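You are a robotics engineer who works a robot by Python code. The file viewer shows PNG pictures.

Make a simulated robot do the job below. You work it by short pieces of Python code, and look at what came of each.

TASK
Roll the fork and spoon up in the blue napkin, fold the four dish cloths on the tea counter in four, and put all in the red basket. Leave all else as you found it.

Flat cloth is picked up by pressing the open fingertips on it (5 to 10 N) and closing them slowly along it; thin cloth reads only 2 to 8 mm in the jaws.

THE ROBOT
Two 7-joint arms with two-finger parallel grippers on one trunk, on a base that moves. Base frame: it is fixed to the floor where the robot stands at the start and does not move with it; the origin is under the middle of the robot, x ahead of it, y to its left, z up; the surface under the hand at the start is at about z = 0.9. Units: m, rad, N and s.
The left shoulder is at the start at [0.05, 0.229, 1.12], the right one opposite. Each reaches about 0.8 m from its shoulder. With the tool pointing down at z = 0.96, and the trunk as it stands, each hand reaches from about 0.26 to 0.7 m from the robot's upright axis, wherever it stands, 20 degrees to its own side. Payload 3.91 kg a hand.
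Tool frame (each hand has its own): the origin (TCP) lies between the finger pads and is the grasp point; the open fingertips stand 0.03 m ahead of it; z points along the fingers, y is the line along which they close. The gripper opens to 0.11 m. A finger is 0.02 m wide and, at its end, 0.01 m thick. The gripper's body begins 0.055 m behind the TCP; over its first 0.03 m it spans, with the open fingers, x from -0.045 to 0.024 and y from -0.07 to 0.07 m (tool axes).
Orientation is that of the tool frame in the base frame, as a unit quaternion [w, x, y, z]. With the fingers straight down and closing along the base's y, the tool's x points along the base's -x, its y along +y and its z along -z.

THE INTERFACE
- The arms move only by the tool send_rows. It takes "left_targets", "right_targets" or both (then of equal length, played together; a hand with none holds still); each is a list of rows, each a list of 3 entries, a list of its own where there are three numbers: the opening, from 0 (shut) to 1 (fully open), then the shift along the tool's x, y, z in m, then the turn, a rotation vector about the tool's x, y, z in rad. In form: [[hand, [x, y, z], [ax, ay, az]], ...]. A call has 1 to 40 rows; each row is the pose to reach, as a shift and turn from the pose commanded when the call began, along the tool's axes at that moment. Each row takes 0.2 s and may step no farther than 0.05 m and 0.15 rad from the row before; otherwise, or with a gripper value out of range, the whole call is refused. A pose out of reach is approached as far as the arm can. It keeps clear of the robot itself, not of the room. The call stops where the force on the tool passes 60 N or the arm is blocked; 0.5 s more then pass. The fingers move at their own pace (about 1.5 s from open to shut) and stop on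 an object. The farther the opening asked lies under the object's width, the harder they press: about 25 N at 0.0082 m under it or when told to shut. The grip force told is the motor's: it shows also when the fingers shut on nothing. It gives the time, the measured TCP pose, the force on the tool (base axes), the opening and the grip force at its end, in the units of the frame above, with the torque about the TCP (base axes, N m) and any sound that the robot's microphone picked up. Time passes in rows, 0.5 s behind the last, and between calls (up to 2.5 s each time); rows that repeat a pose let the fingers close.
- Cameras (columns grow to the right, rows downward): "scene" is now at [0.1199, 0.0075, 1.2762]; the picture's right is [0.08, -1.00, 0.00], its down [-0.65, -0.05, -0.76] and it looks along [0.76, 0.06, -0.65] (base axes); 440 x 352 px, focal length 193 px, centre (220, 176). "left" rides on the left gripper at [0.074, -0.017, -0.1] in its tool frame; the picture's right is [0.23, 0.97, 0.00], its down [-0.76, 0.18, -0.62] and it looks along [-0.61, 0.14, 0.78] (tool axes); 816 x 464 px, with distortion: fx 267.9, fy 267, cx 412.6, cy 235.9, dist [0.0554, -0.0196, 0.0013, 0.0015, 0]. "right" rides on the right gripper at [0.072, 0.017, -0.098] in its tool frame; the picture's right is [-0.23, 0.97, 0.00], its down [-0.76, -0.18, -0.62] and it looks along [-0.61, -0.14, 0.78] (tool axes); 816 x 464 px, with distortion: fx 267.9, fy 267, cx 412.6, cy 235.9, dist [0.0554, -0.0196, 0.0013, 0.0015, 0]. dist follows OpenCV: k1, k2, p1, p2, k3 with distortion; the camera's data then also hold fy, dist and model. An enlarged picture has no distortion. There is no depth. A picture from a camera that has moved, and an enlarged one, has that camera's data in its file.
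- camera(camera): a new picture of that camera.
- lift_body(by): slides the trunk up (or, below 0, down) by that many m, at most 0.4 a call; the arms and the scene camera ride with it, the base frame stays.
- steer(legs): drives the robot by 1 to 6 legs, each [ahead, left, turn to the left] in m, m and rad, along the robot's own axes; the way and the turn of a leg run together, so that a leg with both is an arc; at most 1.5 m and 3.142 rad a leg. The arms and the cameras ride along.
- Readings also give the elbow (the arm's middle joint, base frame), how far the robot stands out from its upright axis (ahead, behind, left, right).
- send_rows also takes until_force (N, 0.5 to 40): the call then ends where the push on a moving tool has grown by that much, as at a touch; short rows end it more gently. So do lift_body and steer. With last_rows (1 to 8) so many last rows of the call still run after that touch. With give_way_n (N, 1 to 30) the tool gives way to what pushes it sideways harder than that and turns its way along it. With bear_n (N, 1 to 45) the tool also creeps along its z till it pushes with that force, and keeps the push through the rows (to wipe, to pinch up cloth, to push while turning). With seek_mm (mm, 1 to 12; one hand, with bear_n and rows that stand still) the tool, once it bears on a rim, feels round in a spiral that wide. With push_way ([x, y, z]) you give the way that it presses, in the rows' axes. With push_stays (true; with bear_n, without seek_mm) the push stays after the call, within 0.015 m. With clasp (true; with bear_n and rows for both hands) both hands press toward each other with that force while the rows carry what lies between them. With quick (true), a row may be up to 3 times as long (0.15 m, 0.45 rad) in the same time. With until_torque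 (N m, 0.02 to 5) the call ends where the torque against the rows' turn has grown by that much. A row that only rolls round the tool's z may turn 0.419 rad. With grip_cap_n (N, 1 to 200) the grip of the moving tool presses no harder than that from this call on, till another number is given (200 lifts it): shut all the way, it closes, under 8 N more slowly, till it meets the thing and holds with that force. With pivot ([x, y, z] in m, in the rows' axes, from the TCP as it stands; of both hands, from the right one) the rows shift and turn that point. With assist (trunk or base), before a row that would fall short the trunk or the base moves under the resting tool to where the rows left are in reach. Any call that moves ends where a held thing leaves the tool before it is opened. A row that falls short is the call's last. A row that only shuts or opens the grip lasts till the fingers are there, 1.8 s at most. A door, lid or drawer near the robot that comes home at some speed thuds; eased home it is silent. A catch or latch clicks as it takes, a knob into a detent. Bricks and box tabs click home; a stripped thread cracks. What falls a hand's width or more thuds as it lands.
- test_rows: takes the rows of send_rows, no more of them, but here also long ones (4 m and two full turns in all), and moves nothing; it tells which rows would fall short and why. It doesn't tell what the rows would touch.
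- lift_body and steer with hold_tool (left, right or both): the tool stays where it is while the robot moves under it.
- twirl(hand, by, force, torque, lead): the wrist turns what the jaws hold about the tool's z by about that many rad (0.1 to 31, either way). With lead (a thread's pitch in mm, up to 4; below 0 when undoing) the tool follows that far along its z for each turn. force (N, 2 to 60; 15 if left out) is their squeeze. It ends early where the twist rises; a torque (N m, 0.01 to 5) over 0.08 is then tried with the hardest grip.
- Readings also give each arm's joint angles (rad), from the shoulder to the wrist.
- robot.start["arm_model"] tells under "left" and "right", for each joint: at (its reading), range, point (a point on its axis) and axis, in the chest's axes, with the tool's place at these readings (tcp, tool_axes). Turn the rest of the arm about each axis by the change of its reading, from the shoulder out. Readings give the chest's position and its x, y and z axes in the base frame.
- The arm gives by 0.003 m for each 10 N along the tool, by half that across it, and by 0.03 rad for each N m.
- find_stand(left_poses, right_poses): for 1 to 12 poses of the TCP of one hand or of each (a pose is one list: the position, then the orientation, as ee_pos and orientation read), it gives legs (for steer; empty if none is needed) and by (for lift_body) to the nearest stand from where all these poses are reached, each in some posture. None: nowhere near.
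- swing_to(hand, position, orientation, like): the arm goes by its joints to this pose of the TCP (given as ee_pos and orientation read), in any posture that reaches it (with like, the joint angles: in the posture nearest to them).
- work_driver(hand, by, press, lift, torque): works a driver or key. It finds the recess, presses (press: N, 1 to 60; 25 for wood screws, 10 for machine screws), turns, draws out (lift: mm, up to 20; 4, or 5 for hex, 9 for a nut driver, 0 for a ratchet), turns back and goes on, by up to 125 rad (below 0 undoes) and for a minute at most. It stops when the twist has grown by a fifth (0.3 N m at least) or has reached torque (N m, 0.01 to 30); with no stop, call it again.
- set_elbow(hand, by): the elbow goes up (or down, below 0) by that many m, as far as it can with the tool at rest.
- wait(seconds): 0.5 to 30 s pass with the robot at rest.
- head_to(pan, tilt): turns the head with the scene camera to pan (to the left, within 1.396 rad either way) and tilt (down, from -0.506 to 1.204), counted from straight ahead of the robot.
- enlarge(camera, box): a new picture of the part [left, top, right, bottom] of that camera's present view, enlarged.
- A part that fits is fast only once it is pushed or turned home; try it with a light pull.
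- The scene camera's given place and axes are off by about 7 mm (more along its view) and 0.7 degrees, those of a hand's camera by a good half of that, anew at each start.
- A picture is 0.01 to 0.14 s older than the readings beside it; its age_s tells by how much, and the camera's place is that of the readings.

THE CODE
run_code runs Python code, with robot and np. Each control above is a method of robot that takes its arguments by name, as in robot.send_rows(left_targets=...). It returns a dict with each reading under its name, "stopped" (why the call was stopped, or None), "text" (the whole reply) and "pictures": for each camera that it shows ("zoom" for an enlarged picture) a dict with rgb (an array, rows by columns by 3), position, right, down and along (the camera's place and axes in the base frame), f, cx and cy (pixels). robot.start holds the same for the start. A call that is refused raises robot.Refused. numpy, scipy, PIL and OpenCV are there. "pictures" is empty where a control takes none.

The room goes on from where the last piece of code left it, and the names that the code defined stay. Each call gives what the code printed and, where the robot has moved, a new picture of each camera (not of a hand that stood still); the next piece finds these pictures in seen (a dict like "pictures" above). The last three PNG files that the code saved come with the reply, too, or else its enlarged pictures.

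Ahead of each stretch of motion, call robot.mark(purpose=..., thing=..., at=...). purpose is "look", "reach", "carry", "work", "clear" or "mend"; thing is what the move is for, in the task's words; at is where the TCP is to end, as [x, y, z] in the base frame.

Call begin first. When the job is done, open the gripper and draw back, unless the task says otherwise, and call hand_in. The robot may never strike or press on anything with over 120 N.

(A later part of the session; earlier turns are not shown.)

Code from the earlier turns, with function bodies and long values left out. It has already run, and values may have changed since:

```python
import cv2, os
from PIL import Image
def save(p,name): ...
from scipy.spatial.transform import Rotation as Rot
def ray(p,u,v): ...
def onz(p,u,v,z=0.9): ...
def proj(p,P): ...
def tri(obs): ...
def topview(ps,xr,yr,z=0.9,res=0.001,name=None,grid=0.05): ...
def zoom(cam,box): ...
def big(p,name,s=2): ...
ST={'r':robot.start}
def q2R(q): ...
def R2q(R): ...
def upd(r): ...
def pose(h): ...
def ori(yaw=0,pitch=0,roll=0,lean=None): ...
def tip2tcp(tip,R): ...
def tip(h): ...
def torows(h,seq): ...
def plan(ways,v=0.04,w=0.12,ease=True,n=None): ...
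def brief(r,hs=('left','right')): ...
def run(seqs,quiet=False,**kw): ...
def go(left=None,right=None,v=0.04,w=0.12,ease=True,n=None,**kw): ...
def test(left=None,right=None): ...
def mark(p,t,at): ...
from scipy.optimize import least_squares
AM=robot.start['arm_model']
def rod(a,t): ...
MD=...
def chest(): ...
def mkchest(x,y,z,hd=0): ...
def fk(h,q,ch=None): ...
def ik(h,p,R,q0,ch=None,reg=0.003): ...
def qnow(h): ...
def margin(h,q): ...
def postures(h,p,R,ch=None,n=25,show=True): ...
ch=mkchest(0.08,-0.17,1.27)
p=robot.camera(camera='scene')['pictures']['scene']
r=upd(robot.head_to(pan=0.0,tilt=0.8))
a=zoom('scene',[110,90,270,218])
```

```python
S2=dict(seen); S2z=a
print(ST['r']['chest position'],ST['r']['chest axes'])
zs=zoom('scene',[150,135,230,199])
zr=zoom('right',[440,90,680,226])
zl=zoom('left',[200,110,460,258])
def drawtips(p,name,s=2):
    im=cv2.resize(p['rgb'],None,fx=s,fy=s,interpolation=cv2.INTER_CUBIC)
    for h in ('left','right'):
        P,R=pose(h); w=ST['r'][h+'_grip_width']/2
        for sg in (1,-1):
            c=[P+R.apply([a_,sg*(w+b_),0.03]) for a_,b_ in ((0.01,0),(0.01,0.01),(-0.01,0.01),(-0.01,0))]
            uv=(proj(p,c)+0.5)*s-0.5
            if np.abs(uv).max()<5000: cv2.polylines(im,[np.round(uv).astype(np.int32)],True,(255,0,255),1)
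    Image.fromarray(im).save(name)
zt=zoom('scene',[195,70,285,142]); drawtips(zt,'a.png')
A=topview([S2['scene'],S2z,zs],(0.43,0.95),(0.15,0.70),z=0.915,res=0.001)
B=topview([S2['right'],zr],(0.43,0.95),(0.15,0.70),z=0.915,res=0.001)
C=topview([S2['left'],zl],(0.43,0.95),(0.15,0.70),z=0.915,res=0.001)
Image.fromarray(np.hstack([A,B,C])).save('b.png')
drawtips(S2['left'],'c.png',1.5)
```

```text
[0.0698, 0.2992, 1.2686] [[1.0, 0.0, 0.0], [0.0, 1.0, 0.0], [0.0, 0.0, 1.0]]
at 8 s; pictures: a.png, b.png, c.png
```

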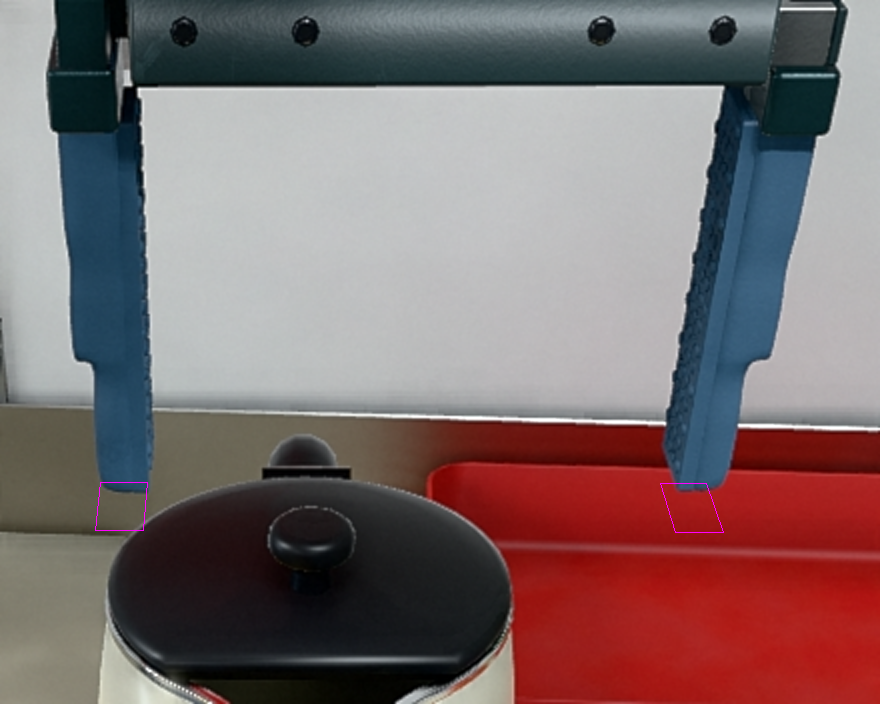

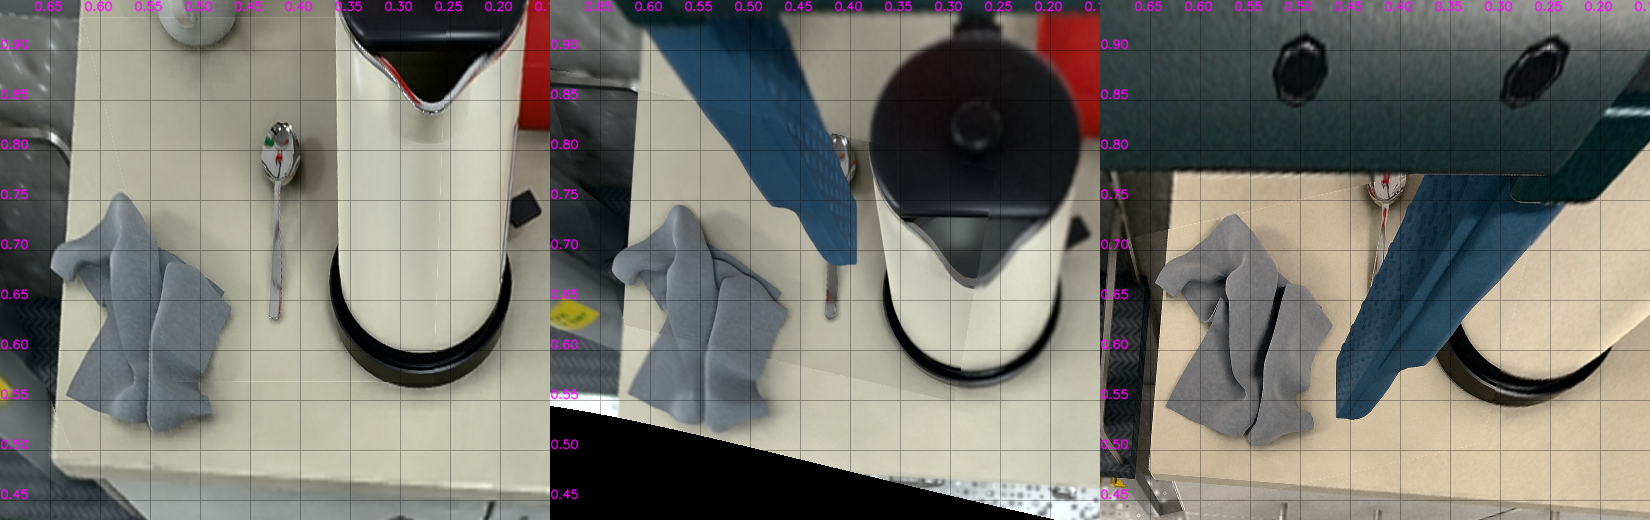

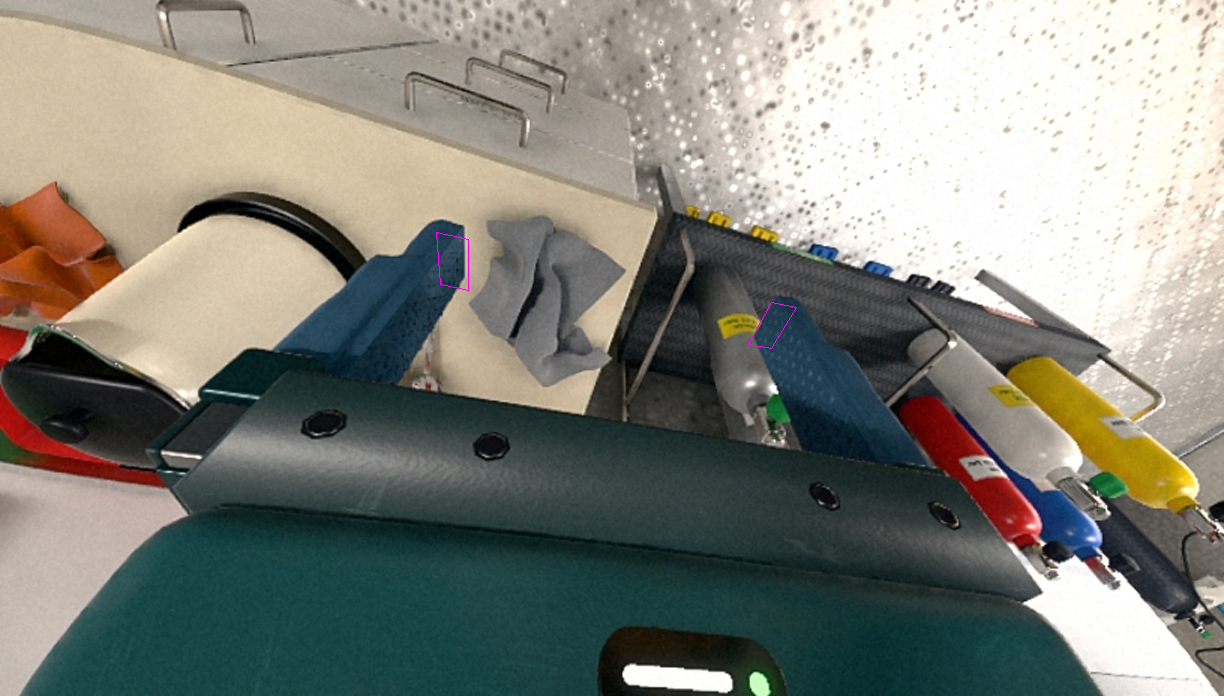

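```python
Rg=ori(0,18,-14)
print(Rg.apply([0,0,1]))
pg=tip2tcp([0.722,0.419,0.92],Rg)
o=postures('left',pg,Rg,n=20)
pp=tip2tcp([0.62,0.50,1.09],Rg)
q,ep,er=ik('left',pp,Rg,np.array([1.3,0.6,-1.6,1.5,1.4,-1.3,1.1])); print(q.round(2),ep,er)
q0=qnow('left')
for t in np.linspace(0,1,11):
    a_,B_,pts,_=fk('left',q0+(q-q0)*t); print(a_.round(3),B_[:,2].round(2),pts[3].round(2),pts[5].round(2))
```

```text
[ 0.29983787 -0.2419219  -0.92280607]
  m0.72 [ 1.08  0.32 -1.05  0.97  1.06 -1.18  0.47] elbow [0.39 0.61 1.13]
  m0.69 [ 1.03  0.29 -0.94  0.97  0.97 -1.22  0.45] elbow [0.38 0.6  1.12]
  m0.61 [ 0.94  0.2  -0.68  0.97  0.76 -1.32  0.36] elbow [0.38 0.58 1.1 ]
  m0.42 [ 1.45  0.36 -1.88  0.97 -1.43  0.82 -2.59] elbow [0.41 0.62 1.23]
  m0.39 [ 1.18  0.36 -1.29  0.97 -1.9   1.08 -2.62] elbow [0.4  0.62 1.16]
  m0.37 [ 1.55  0.31 -2.13  0.97 -1.19  0.71 -2.63] elbow [0.42 0.61 1.25]
  m0.37 [ 0.83 -0.03 -0.16  0.97  0.29 -1.45  0.12] elbow [0.36 0.52 1.08]
  m0.35 [ 1.1   0.33 -1.11  0.97 -2.04  1.16 -2.65] elbow [0.39 0.61 1.14]
[ 1.5   0.88 -1.4   1.69  1.49 -1.3   0.77] 1.7113600574796405e-06 4.511965839904871e-06
[0.424 0.601 1.214] [-0. -0. -1.] [0.19 0.79 1.42] [0.42 0.6  1.4 ]
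[0.442 0.574 1.233] [ 0.13 -0.45 -0.89] [0.16 0.81 1.4 ] [0.42 0.66 1.4 ]
[0.477 0.565 1.278] [ 0.34 -0.74 -0.58] [0.14 0.82 1.36] [0.41 0.71 1.39]
[0.518 0.587 1.327] [ 0.57 -0.8  -0.19] [0.13 0.83 1.32] [0.41 0.74 1.36]
[0.561 0.631 1.354] [ 0.75 -0.65  0.1 ] [0.13 0.84 1.28] [0.42 0.75 1.33]
[0.605 0.674 1.345] [ 0.88 -0.42  0.2 ] [0.15 0.84 1.25] [0.44 0.75 1.31]
[0.646 0.69  1.303] [ 0.97 -0.23  0.09] [0.18 0.83 1.23] [0.46 0.73 1.28]
[0.675 0.667 1.243] [ 0.97 -0.18 -0.16] [0.22 0.82 1.21] [0.49 0.7  1.27]
[0.682 0.614 1.184] [ 0.86 -0.22 -0.46] [0.26 0.8  1.22] [0.52 0.66 1.27]
[0.658 0.553 1.14 ] [ 0.62 -0.27 -0.73] [0.3  0.78 1.23] [0.54 0.61 1.28]
[0.611 0.507 1.118] [ 0.3  -0.24 -0.92] [0.33 0.75 1.26] [0.55 0.55 1.29]
at 8 s; pictures: none, as the robot has not moved
```

```python
def swing(h,p,R,like):
    r=upd(robot.swing_to(hand=h,position=[float(x) for x in p],orientation=R2q(R),like=[float(x) for x in like])); brief(r,(h,)); return r
mark('reach','spoon',pg)
swing('left',pp,Rg,q)
go(left=[(tip2tcp([0.705,0.434,0.975],Rg),Rg,0.3)],v=0.03)
zl=zoom('left',[280,130,540,278]); 
pl=robot.camera(camera='left')['pictures']['left']
drawtips(zl,'a.png',1.3)
zs=zoom('scene',[150,120,230,184]); drawtips(zs,'b.png')
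```

```text
t=13.0 stopped=None
 left tcp [0.6111 0.5067 1.1175] tip [0.62   0.4995 1.0898] F [-0.3, 0.0, 0.2] w 0.1100 gf 0.2 elbow [0.334, 0.7531, 1.2509] q [ 1.47  0.87 -1.36  1.68  1.48 -1.32  0.77]
t=14.8 stopped=None
 left tcp [0.6956 0.4416 1.0028] tip [0.7046 0.4343 0.9751] F [-0.4, 0.1, 0.1] w 0.0325 gf 0.1 elbow [0.393, 0.6602, 1.203] q [ 1.32  0.5  -1.44  1.19  1.37 -1.1   0.64]
  | left joints allow a turn about the tool's z of: [3.665, -2.443]
at 15 s; pictures: scene, left, a.png, b.png
```

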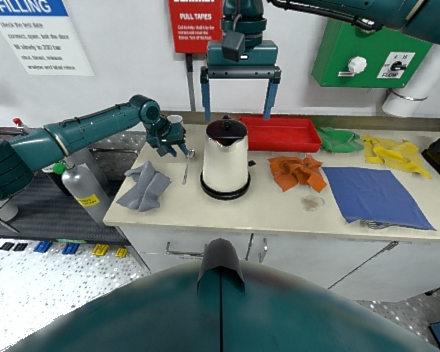

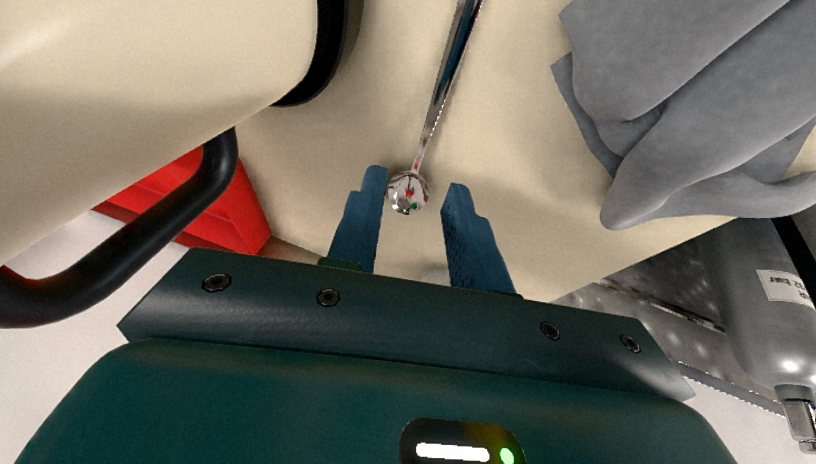

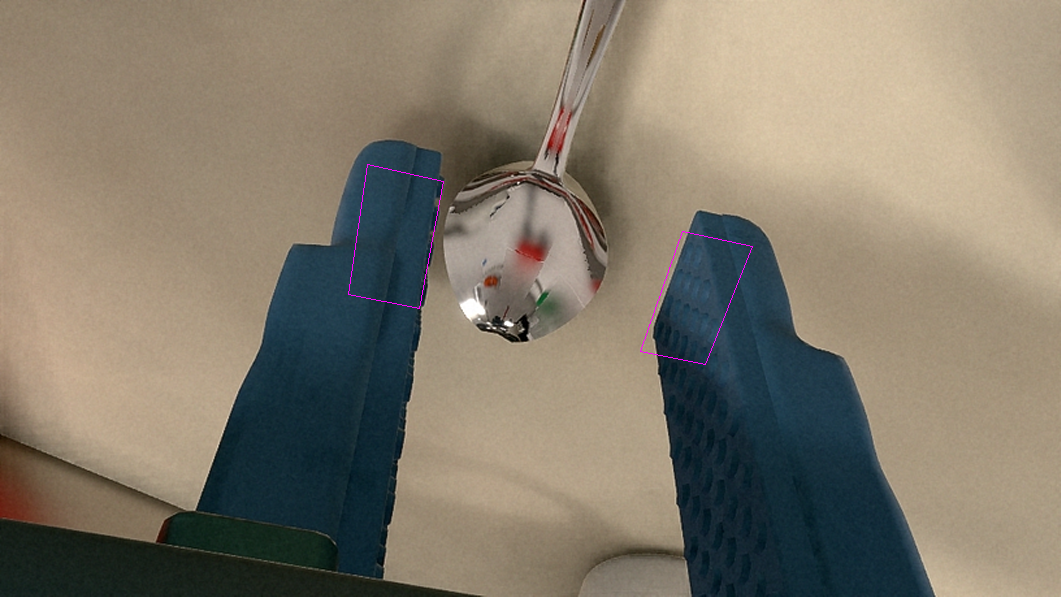

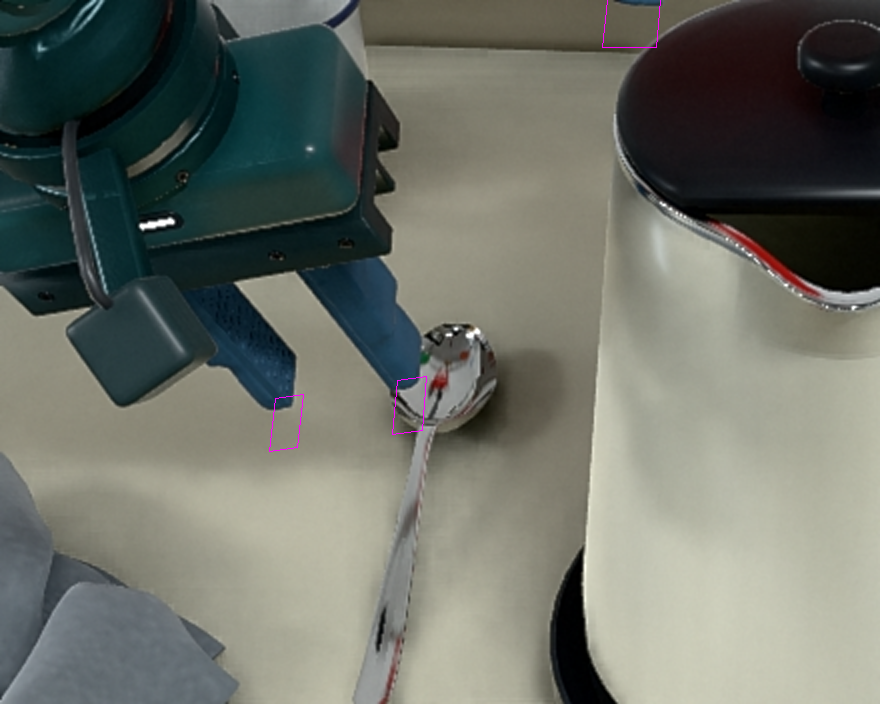

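```python
CAL=[]  # (cam, picture, kind, data)
K3=dict(zl=zl,zs=zs,pl=pl,r=ST['r'],zt=zt)
for z in (0.90,0.915,0.93):
    print(z,onz(pl,416,172,z).round(4),onz(pl,437,100,z).round(4),onz(pl,469,3,z).round(4),'| scene',onz(zs,425/2,428/2,z).round(4))
print(tri([(pl,416,172),(S2['left'],286,249)]))
```

```text
0.9 [0.7552 0.4208 0.9   ] [0.6897 0.4248 0.9   ] [0.6388 0.4296 0.9   ] | scene [0.7844 0.427  0.9   ]
0.915 [0.7415 0.4232 0.915 ] [0.6815 0.4268 0.915 ] [0.6349 0.4312 0.915 ] | scene [0.7671 0.4233 0.915 ]
0.93 [0.7278 0.4255 0.93  ] [0.6734 0.4288 0.93  ] [0.6311 0.4328 0.93  ] | scene [0.7497 0.4196 0.93  ]
(array([0.72251114, 0.42670556, 0.93706577]), [np.float64(0.0009202944231384786), np.float64(0.0009202944231385755)])
at 15 s; pictures: none, as the robot has not moved
```

```python
Rg=ori(-3,14,-6)
go(left=[(tip2tcp([0.712,0.4245,0.928],Rg),Rg,0.25)],v=0.025)
r=go(left=[(tip2tcp([0.712,0.4245,0.89],Rg),Rg,0.25)],v=0.003,ease=False,until_force=3)
P,R=pose('left'); print('lowest',min((P+R.apply([a_,b_,0.03]))[2] for a_ in (-.01,.01) for b_ in (-.022,.022)))
zl=zoom('left',[280,100,540,248]); drawtips(zl,'a.png',1.3)
zs=zoom('scene',[150,130,230,194]); drawtips(zs,'b.png')
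```

```text
t=15.9 stopped=None
 left tcp [0.7049 0.4283 0.957 ] tip [0.712  0.4248 0.9281] F [-0.3, 0.2, 0.0] w 0.0273 gf 0.1 elbow [0.4091, 0.6091, 1.1909] q [ 1.3   0.33 -1.49  0.95  1.32 -1.15  0.58]
  | left joints allow a turn about the tool's z of: [3.491, -2.443]
t=18.9 stopped=stopped in row 12 (left hand): the force on the tool changed by as much as was asked; the commanded pose now lies on the row's line, as far along as the tool got
 left tcp [0.7054 0.4277 0.9263] tip [0.7125 0.4243 0.8974] F [-0.2, 0.0, 0.1] w 0.0273 gf 0.1 elbow [0.4067, 0.5981, 1.1749] q [ 1.25  0.29 -1.49  0.88  1.3  -1.1   0.55]
  | left joints allow a turn about the tool's z of: [3.491, -2.443] stopped in row 12 (left hand): the force on the tool changed by as much as was asked; the commanded pose now lies on the row's line, as far along as the tool got
lowest 0.8927387495477994
at 19 s; pictures: scene, left, a.png, b.png
```

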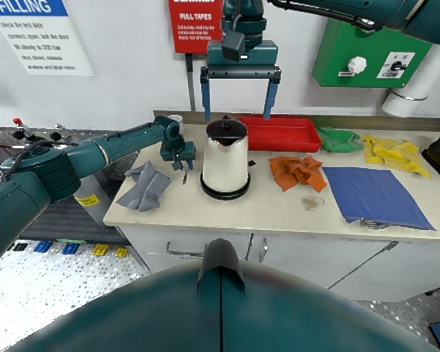

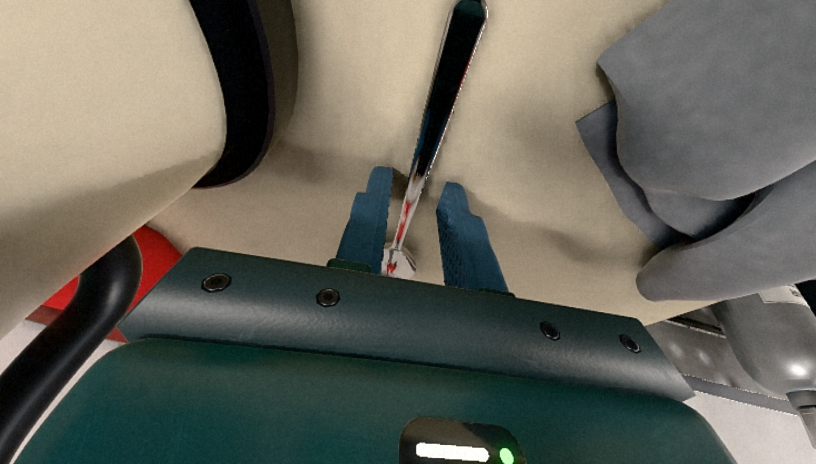

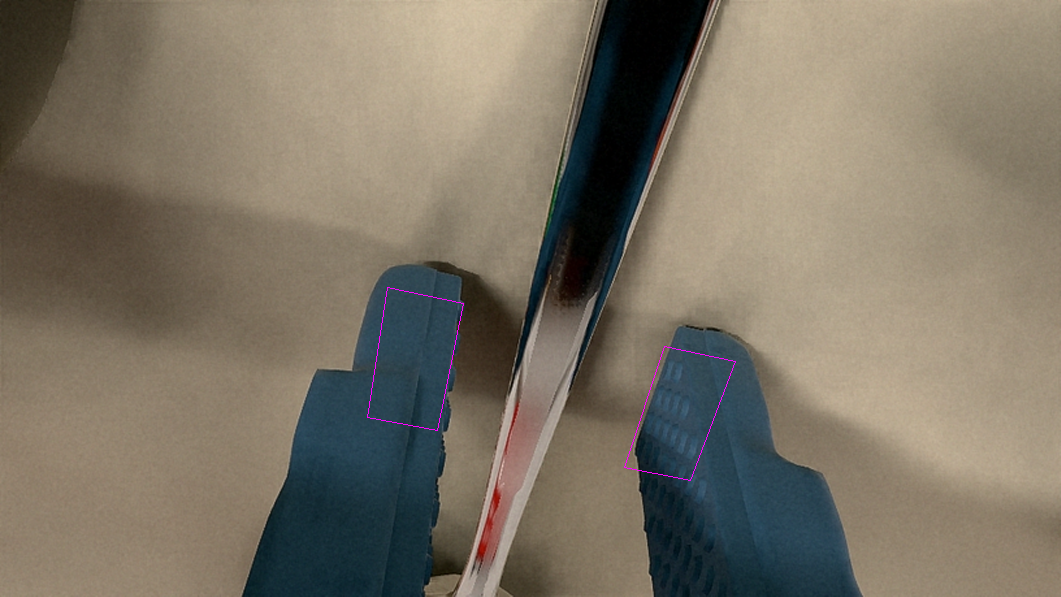

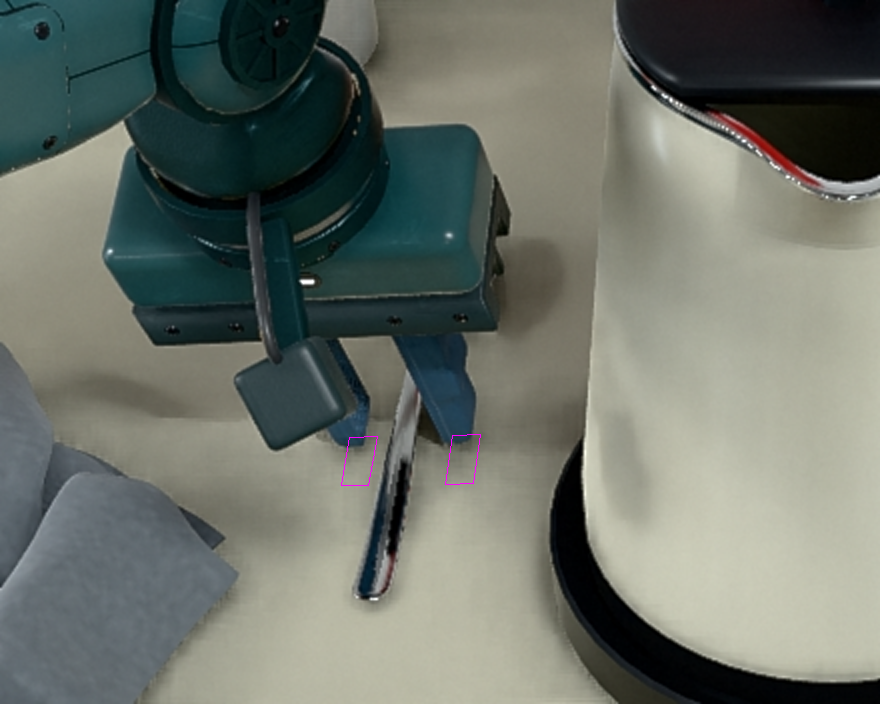

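```python
K4=dict(zl=zl,zs=zs,pl=seen['left'],r=ST['r'])
ZT=0.893
P,R=pose('left')
r=run({'left':[(P,R,0.0)]},grip_cap_n=25)
assert r['left_grip_width']>0.002
mark('carry','spoon',[0.47,0.45,1.07])
go(left=[(P+[-0.003,0.006,0.04],R,0),([0.60,0.48,1.04],ori(15,5),0),([0.47,0.45,1.07],ori(80),0)],v=0.04,w=0.14)
```

```text
t=19.6 stopped=None
 left tcp [0.7054 0.4275 0.9263] tip [0.7125 0.424  0.8974] F [-0.4, -0.1, 0.1] w 0.0076 gf 25.0 elbow [0.4067, 0.5981, 1.1749] q [ 1.25  0.29 -1.49  0.88  1.3  -1.1   0.55]
  | left joints allow a turn about the tool's z of: [3.491, -2.443]
t=22.9 stopped=None
 left tcp [0.4709 0.4511 1.0704] tip [0.4707 0.4512 1.0404] F [-0.1, -0.1, -0.4] w 0.0076 gf 25.0 elbow [0.3558, 0.7258, 1.23] q [ 1.39  0.76 -1.39  2.01  1.48 -1.68  2.63]
  | left joints allow a turn about the tool's z of: [5.585, -0.349]
at 23 s; pictures: scene, left
```

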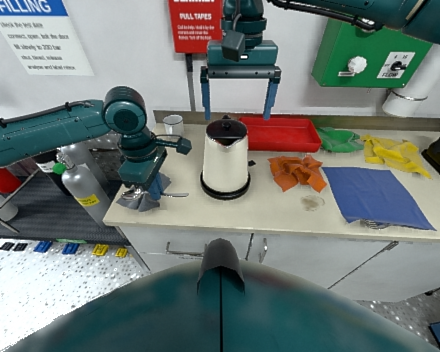

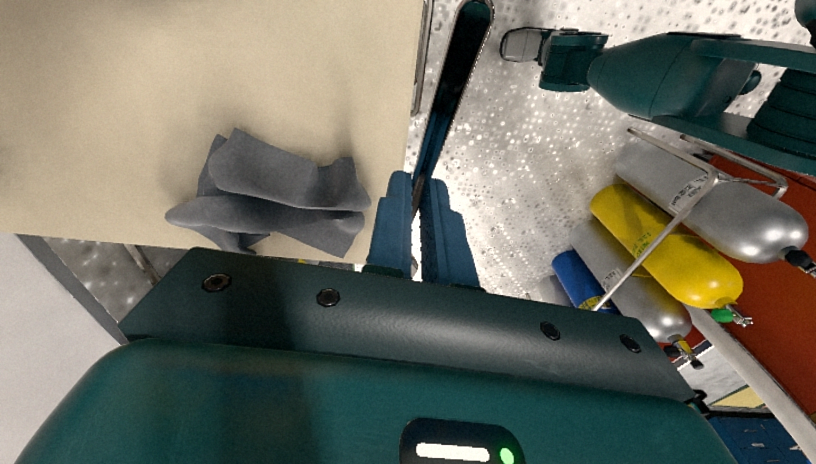

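```python
CORR={'scene':np.zeros(6),'left':np.zeros(6),'right':np.zeros(6)}
def fix(p,cam='scene',c=None):
    c=CORR[cam] if c is None else c
    B=np.array([p['right'],p['down'],p['along']]).T
    B2=B@Rot.from_rotvec(c[:3]).as_matrix(); q=dict(p)
    q['right'],q['down'],q['along']=B2.T; q['position']=np.array(p['position'])+B@c[3:]; return q
def fpt(r,h,sg,a_=0.01,b_=0.0):
    return np.array(r[h+'_ee_pos'])+q2R(r[h+'_orientation']).apply([a_,sg*(r[h+'_grip_width']/2+b_),0.03])
def px2(u,v,s=2): return ((u+0.5)/s-0.5,(v+0.5)/s-0.5)
OBS=[(K3['zt'],px2(148,491),fpt(K3['r'],'right',1)),(K3['zt'],px2(676,491),fpt(K3['r'],'right',-1)),
     (K3['zs'],px2(290,406),fpt(K3['r'],'left',1)),(K3['zs'],px2(390,391),fpt(K3['r'],'left',-1)),
     (K4['zs'],px2(363,445),fpt(K4['r'],'left',1)),(K4['zs'],px2(448,442),fpt(K4['r'],'left',-1))]
def calib():
    def f(c):
        e=[(proj(fix(p,c=c),X)[0]-uv)/p['f']*np.linalg.norm(X-p['position'])/0.002 for p,uv,X in OBS]
        return np.r_[np.ravel(e),c[:3]/0.01,c[3:]/0.005]
    s=least_squares(f,np.zeros(6)); CORR['scene']=s.x; print(s.x.round(4),(f(s.x)[:-6]*2).round(1))
calib()
def sweep(box=(0,0,440,352),step=(88,70)):
    ps=[robot.camera(camera='scene')['pictures']['scene']]
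    for u in np.arange(box[0],box[2],step[0]):
        for v in np.arange(box[1],box[3],step[1]):
            u0=min(max(u-1,0),440-step[0]-2); v0=min(max(v-1,0),352-step[1]-2)
            ps.append(zoom('scene',[u0,v0,u0+step[0]+2,v0+step[1]+2]))
    return [fix(p) for p in ps]
T2=sweep((88,105,440,245))
topview(T2,(0.40,1.1),(-0.6,0.7),z=ZT,name='a.png')
print(tri([(fix(S2z),640/2,318/2),(S2['right'],439,170)]), tri([(fix(S2z),641/2,190/2),(S2['right'],449,241)]))
```

```text
[-0.0143  0.0025 -0.0033 -0.001   0.0029 -0.0002] [-0.9 -0.8  0.2 -0.   1.6 -0.  -0.1  0.7  1.  -0.  -2.   0.7]
(array([0.58160391, 0.28131178, 1.09969287]), [np.float64(0.0006606636520075093), np.float64(0.0006606636520074775)]) (array([0.64619075, 0.27929947, 1.12870045]), [np.float64(0.0015213886215761111), np.float64(0.0015213886215761205)])
at 23 s; pictures: a.png
```

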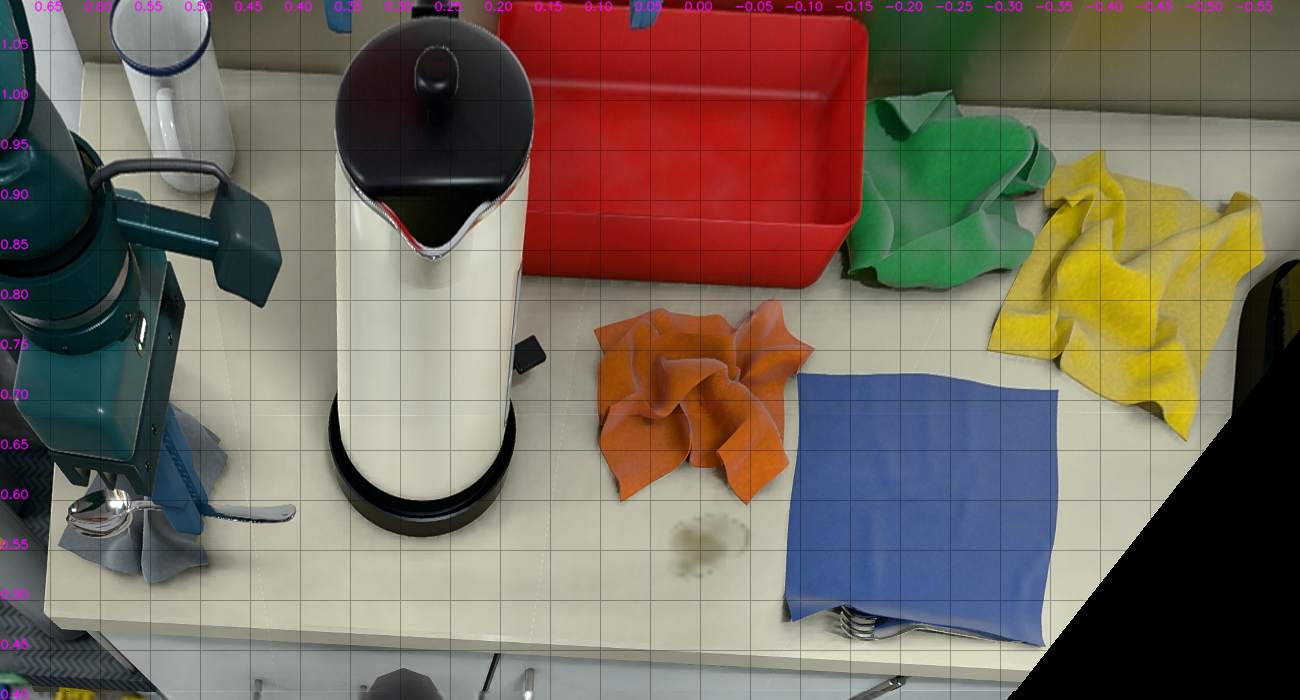

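```python
pl=seen['left']
print(onz(pl,500,45,0.02),onz(pl,545,60,0.08),ST['r']['stands out'])
for z in (0.3,0.5,0.7): print(z,onz(pl,590,70,z).round(2),onz(pl,680,60,z).round(2),onz(pl,750,100,z).round(2))
```

```text
[0.16383423 0.43536902 0.02      ] [0.0189811  0.46720821 0.08      ] [0.52, 0.3, 0.49, 0.36]
0.3 [-0.02  0.47  0.3 ] [-0.25  0.44  0.3 ] [-0.51  0.52  0.3 ]
0.5 [0.09 0.45 0.5 ] [-0.08  0.42  0.5 ] [-0.29  0.49  0.5 ]
0.7 [0.21 0.42 0.7 ] [0.09 0.41 0.7 ] [-0.06  0.45  0.7 ]
at 23 s; pictures: none, as the robot has not moved
```

```python
mark('carry','spoon',pose('left')[0]+[0.05,-0.5,0])
r=upd(robot.steer(legs=[[0,-0.38,0],[0.05,-0.12,0]])); brief(r); print(r['robot x, y, heading'],r['stands out'],r['chest position'])
T3=sweep((0,105,440,280))
topview(T3,(0.40,1.05),(-0.7,0.3),z=ZT,name='a.png')
```

```text
t=27.9 stopped=None
 left tcp [ 0.522  -0.0492  1.0702] tip [ 0.5218 -0.0491  1.0402] F [0.0, -0.3, -0.5] w 0.0076 gf 25.3 elbow [0.4059, 0.227, 1.2302] q [ 1.39  0.76 -1.39  2.01  1.48 -1.68  2.63]
 right tcp [ 0.5934 -0.2361  1.2396] tip [ 0.5931 -0.2359  1.2096] F [-0.1, -0.2, 0.0] w 0.1100 gf 0.1 elbow [0.4509, -0.496, 1.383] q [ 1.96  0.28 -1.61  1.39 -1.2   1.7  -2.01]
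[0.1179, -0.2033, -0.003] [0.52, 0.3, 0.49, 0.36] [0.1212, -0.2017, 1.2686]
at 28 s; pictures: scene, right, left, a.png
```

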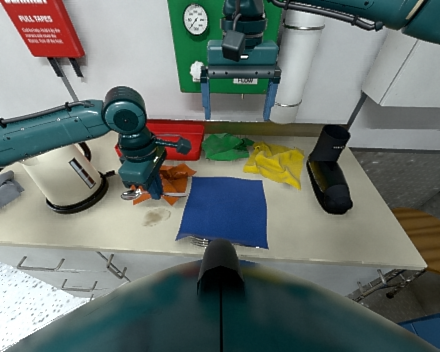

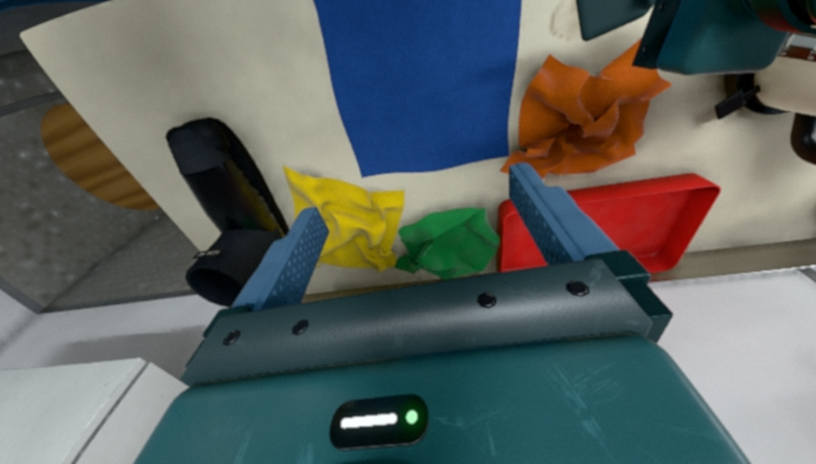

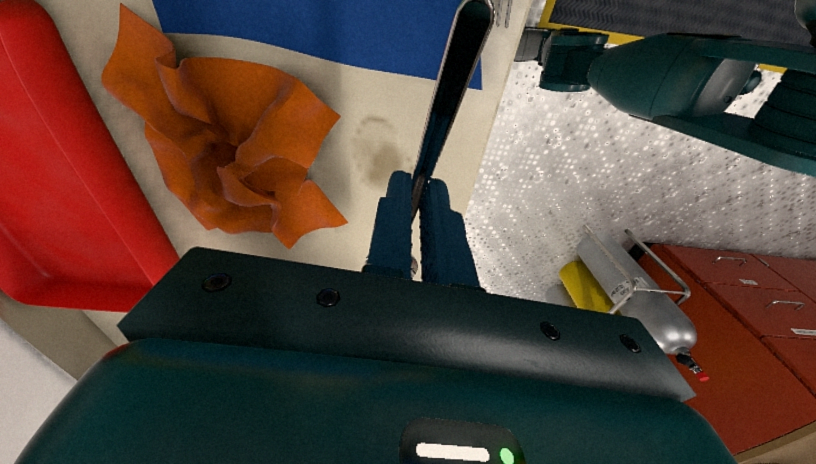

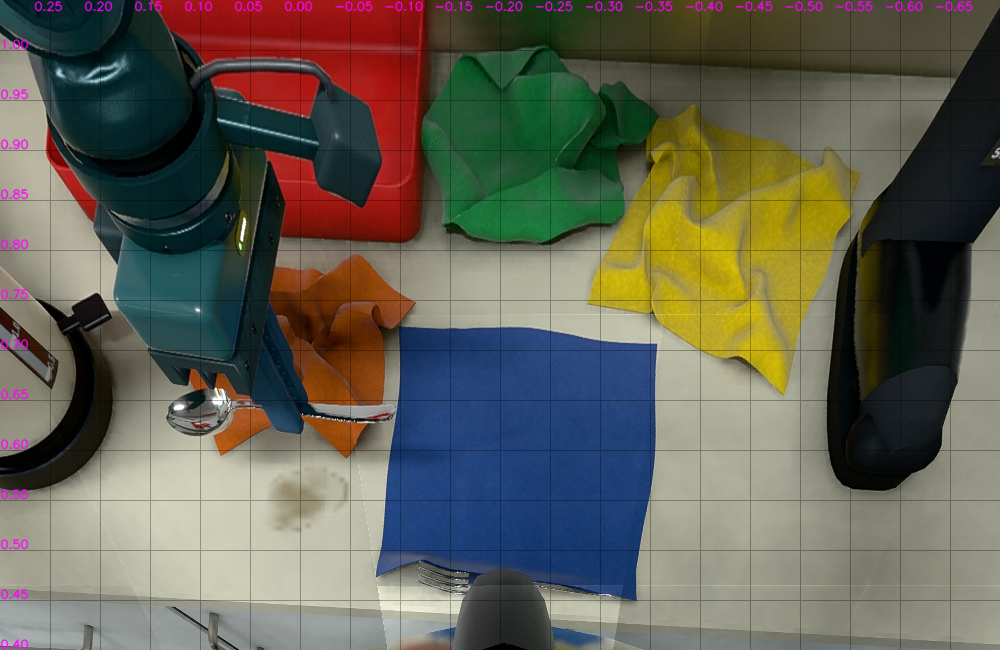

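```python
Rn=ori(-4,8)
pn=tip2tcp([0.66,-0.228,ZT+0.06],Rn)
q,ep,er=ik('right',pn,Rn,np.array([1.3,0.6,-1.6,1.5,1.4,-1.3,1.1])); print(q.round(2),ep,er)
pp=tip2tcp([0.63,-0.27,ZT+0.14],Rn)
q,ep,er=ik('right',pp,Rn,q); print(q.round(2),ep,er)
q0=qnow('right')
for t in np.linspace(0,1,11):
    a_,B_,pts,_=fk('right',q0+(q-q0)*t); print(a_.round(3),B_[:,2].round(2),pts[3].round(2),pts[5].round(2))
```

```text
[ 1.4   0.22 -1.63  1.29  1.31 -1.38  1.18] 2.2000946684294186e-06 4.35980072968438e-06
[ 1.53  0.41 -1.56  1.58  1.4  -1.51  1.24] 2.1706382622681432e-06 2.003219893492655e-06
[ 0.593 -0.236  1.24 ] [-0.01  0.01 -1.  ] [ 0.45 -0.5   1.38] [ 0.6  -0.24  1.43]
[ 0.571 -0.165  1.24 ] [-0.15  0.4  -0.91] [ 0.46 -0.5   1.37] [ 0.6  -0.24  1.41]
[ 0.561 -0.107  1.268] [-0.22  0.72 -0.66] [ 0.46 -0.5   1.36] [ 0.6  -0.24  1.39]
[ 0.575 -0.071  1.31 ] [-0.16  0.92 -0.35] [ 0.46 -0.51  1.34] [ 0.61 -0.25  1.38]
[ 0.614 -0.06   1.343] [ 0.04  1.   -0.08] [ 0.46 -0.51  1.33] [ 0.61 -0.25  1.36]
[ 0.669 -0.073  1.349] [0.33 0.94 0.05] [ 0.47 -0.52  1.32] [ 0.61 -0.25  1.34]
[ 0.721 -0.104  1.319] [ 0.6   0.8  -0.01] [ 0.47 -0.52  1.31] [ 0.61 -0.26  1.32]
[ 0.751 -0.144  1.257] [ 0.76  0.6  -0.24] [ 0.47 -0.52  1.29] [ 0.61 -0.26  1.3 ]
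[ 0.744 -0.187  1.179] [ 0.73  0.39 -0.56] [ 0.47 -0.53  1.28] [ 0.6  -0.26  1.29]
[ 0.698 -0.23   1.108] [ 0.5   0.19 -0.84] [ 0.46 -0.53  1.27] [ 0.6  -0.26  1.27]
[ 0.626 -0.27   1.063] [ 0.14 -0.01 -0.99] [ 0.46 -0.54  1.25] [ 0.6  -0.27  1.25]
at 28 s; pictures: none, as the robot has not moved
```

```python
e0=onz(fix(S2z),*px2(404,519),ZT+0.002); e1=onz(fix(S2z),*px2(447,326),ZT+0.012)
print(e0,e1,np.linalg.norm(e1-e0),np.degrees(np.arctan2(*(e1-e0)[[1,0]])))
Rgs=q2R(K4['r']['left_orientation']); tg=np.array([0.7125,0.424,0.8974])
off=((e0+e1)/2-tg); print('centre from grip',off)
dy=85.3+3.0   # fingers aligned the handle with yaw -3
Rp=Rot.from_euler('z',dy,degrees=True)*Rgs
c=np.array([0.545,-0.214]); ax=np.array([np.cos(np.radians(85.3)),np.sin(np.radians(85.3))])
tp=np.r_[c-ax*off[0],0.8974+0.003]; print(tp)
test(left=[(tip2tcp(tp+[0,0.03,0.06],Rp),Rp,0),(tip2tcp(tp,Rp),Rp,0)])
o=postures('left',tip2tcp(tp,Rp),Rp,n=20)
```

```text
[0.63245463 0.42824884 0.895     ] [0.81782989 0.41834074 0.905     ] 0.18590900180046643 -3.059482812721917
centre from grip [ 0.01264226 -0.00070521  0.0026    ]
[ 0.54396411 -0.22659975  0.9004    ]
every row is in reach
  m0.31 [ 1.58 -0.1  -2.1   1.43 -1.62  1.27 -0.11] elbow [ 0.48 -0.02  1.26]
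  m0.28 [ 1.62 -0.12 -2.15  1.43 -1.57  1.23 -0.11] elbow [ 0.48 -0.03  1.27]
  m0.07 [ 1.24  0.02 -1.68  1.43  1.1  -1.64  2.93] elbow [0.46 0.01 1.16]
  m0.05 [ 1.27  0.01 -1.71  1.43  1.14 -1.61  2.95] elbow [0.47 0.01 1.17]
  m0.02 [ 1.9  -0.38 -2.53  1.43 -1.07  0.85 -0.22] elbow [ 0.45 -0.1   1.34]
  m0.02 [ 0.76 -0.07 -1.1   1.43 -2.71  1.99 -0.57] elbow [ 0.39 -0.01  1.05]
  m0.02 [ 0.76 -0.07 -1.1   1.43 -2.71  1.99 -0.57] elbow [ 0.39 -0.01  1.05]
at 28 s; pictures: scene
```

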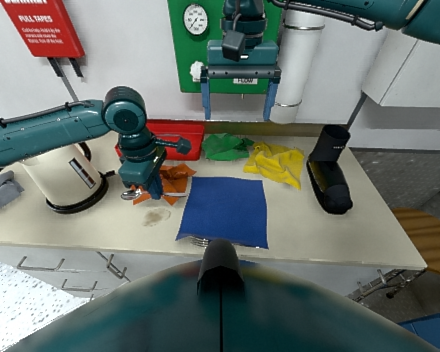

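```python
mark('carry','spoon',tip2tcp(tp,Rp))
go(left=[(tip2tcp(tp+[-0.005,0.10,0.075],Rp),None,0),(tip2tcp(tp+[0,0.0,0.02],Rp),Rp,0)],
   right=[([0.56,-0.40,1.23],ori(0),1),([0.52,-0.50,1.20],ori(0),0.6)],v=0.04)
r=go(left=[(tip2tcp(tp+[0,0,-0.006],Rp),Rp,0)],v=0.004,ease=False,until_force=2)
```

```text
t=30.1 stopped=None
 left tcp [ 0.5395 -0.2326  0.9495] tip [ 0.5433 -0.2256  0.9206] F [-0.2, 0.1, -0.3] w 0.0076 gf 25.0 elbow [0.4659, 0.0161, 1.174] q [ 1.26  0.02 -1.65  1.46  1.12 -1.68  2.94]
 right tcp [ 0.5193 -0.499   1.2008] tip [ 0.5192 -0.499   1.1708] F [0.1, 0.1, 0.0] w 0.0661 gf 0.0 elbow [0.3089, -0.7019, 1.322] q [ 1.94  1.14 -1.61  1.95 -1.31  1.79 -2.31]
  | left joints allow a turn about the tool's z of: [5.934, -0.349] right joints allow a turn about the tool's z of: [5.411, -0.698]
t=32.0 stopped=stopped in row 7 (left hand): the force on the tool changed by as much as was asked; the commanded pose now lies on the row's line, as far along as the tool got
 left tcp [ 0.5409 -0.2335  0.9304] tip [ 0.5445 -0.2266  0.9014] F [-0.3, -0.1, 0.4] w 0.0076 gf 24.7 elbow [0.4622, 0.0131, 1.163] q [ 1.23  0.01 -1.67  1.42  1.1  -1.64  2.92]
  | left joints allow a turn about the tool's z of: [5.934, -0.524] stopped in row 7 (left hand): the force on the tool changed by as much as was asked; the commanded pose now lies on the row's line, as far along as the tool got
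at 32 s; pictures: scene, right, left
```

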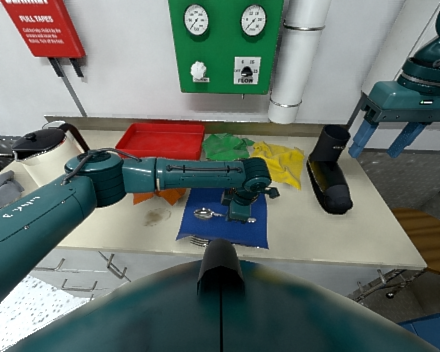

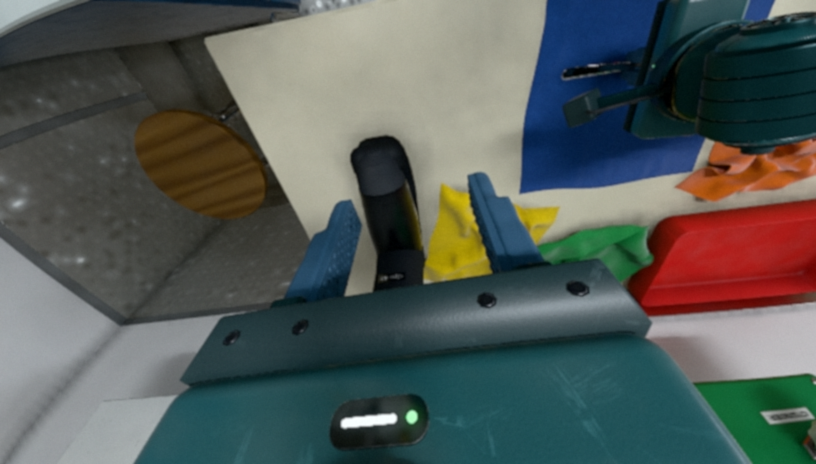

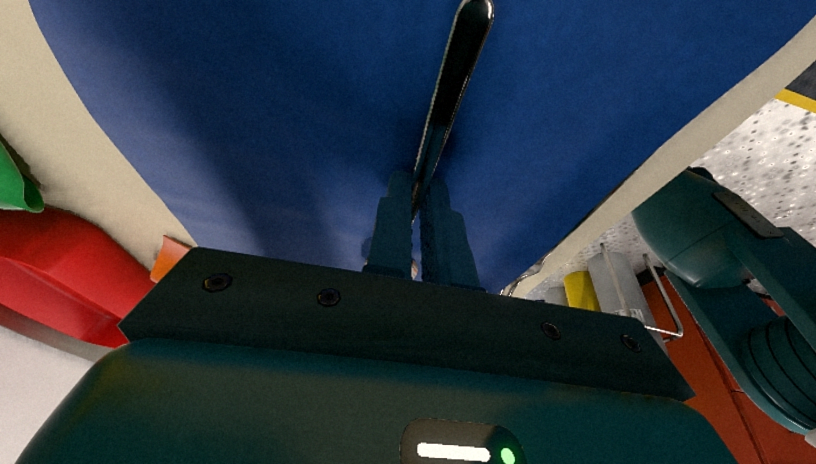

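```python
P,R=pose('left')
Rn=ori(-4.7,14)
t0=np.array([0.675,-0.225,ZT])
mark('reach','blue napkin',tip2tcp(t0,Rn))
go(left=[(P+[0,0,0.001],R,0.24)],n=2,quiet=True)
go(left=[(P+[0.0,-0.004,0.04],R,0.26),(tip2tcp(t0+[-0.03,0,0.05],Rn),ori(20,14),0.8),(tip2tcp(t0+[0,0,0.014],Rn),Rn,0.9)],v=0.035,w=0.14)
r=go(left=[(tip2tcp(t0+[0,0,-0.008],Rn),Rn,0.9)],v=0.004,ease=False,until_force=2)
mark('work','blue napkin',pose('left')[0]+[0.03,-0.005,0])
P,R=pose('left')
r=go(left=[(P+[0.031,-0.006,0],R,0.9)],v=0.006,bear_n=3)
```

```text
t=36.6 stopped=None
 left tcp [ 0.6679 -0.2232  0.9352] tip [ 0.6751 -0.224   0.9061] F [-0.3, -0.1, 0.0] w 0.0975 gf 0.0 elbow [0.4712, 0.0309, 1.1931] q [ 1.33  0.07 -1.7   1.13  1.19 -1.21  1.08]
  | left joints allow a turn about the tool's z of: [4.014, -2.618]
t=37.9 stopped=stopped in row 4 (left hand): the force on the tool changed by as much as was asked; the commanded pose now lies on the row's line, as far along as the tool got
 left tcp [ 0.6684 -0.2239  0.9275] tip [ 0.6757 -0.2246  0.8984] F [-0.5, -0.1, 0.2] w 0.0975 gf 0.0 elbow [0.4699, 0.029, 1.188] q [ 1.32  0.06 -1.71  1.11  1.18 -1.2   1.08]
  | left joints allow a turn about the tool's z of: [4.014, -2.618] stopped in row 4 (left hand): the force on the tool changed by as much as was asked; the commanded pose now lies on the row's line, as far along as the tool got
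t=39.7 stopped=None
 left tcp [ 0.699  -0.2299  0.9268] tip [ 0.7062 -0.2305  0.8977] F [-0.5, 0.1, 0.5] w 0.0975 gf 0.1 elbow [0.4679, -0.0012, 1.1851] q [ 1.3  -0.03 -1.67  0.89  1.22 -1.18  0.93]
  | left joints allow a turn about the tool's z of: [3.84, -2.094]
at 40 s; pictures: scene, left
```

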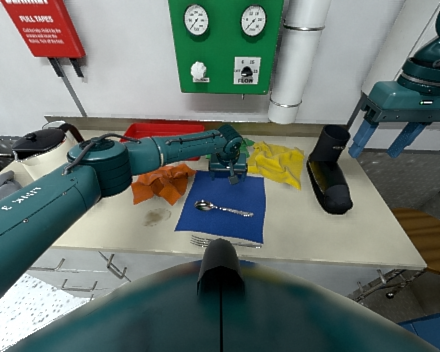

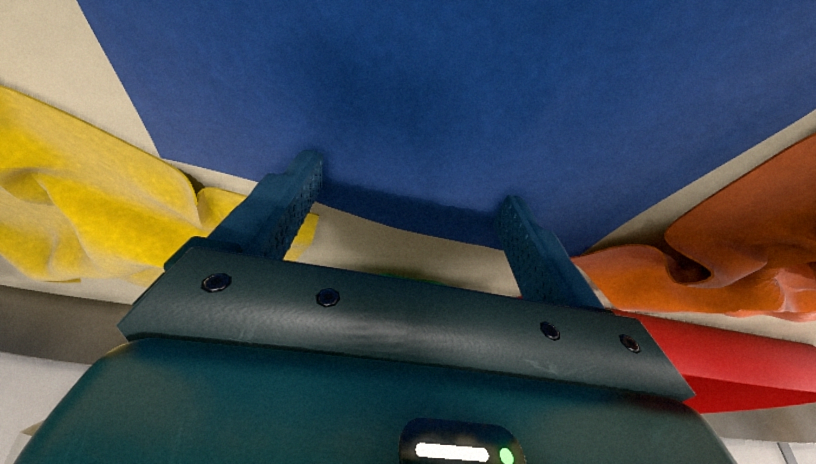

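```python
T=sweep((132,150,300,260),step=(75,60))
topview(T,(0.42,0.80),(-0.42,0.0),z=ZT,res=0.0005,name='a.png')
zs=zoom('scene',[195,140,275,204]); drawtips(fix(zs),'b.png')
```

```text
at 40 s; pictures: a.png, b.png
```

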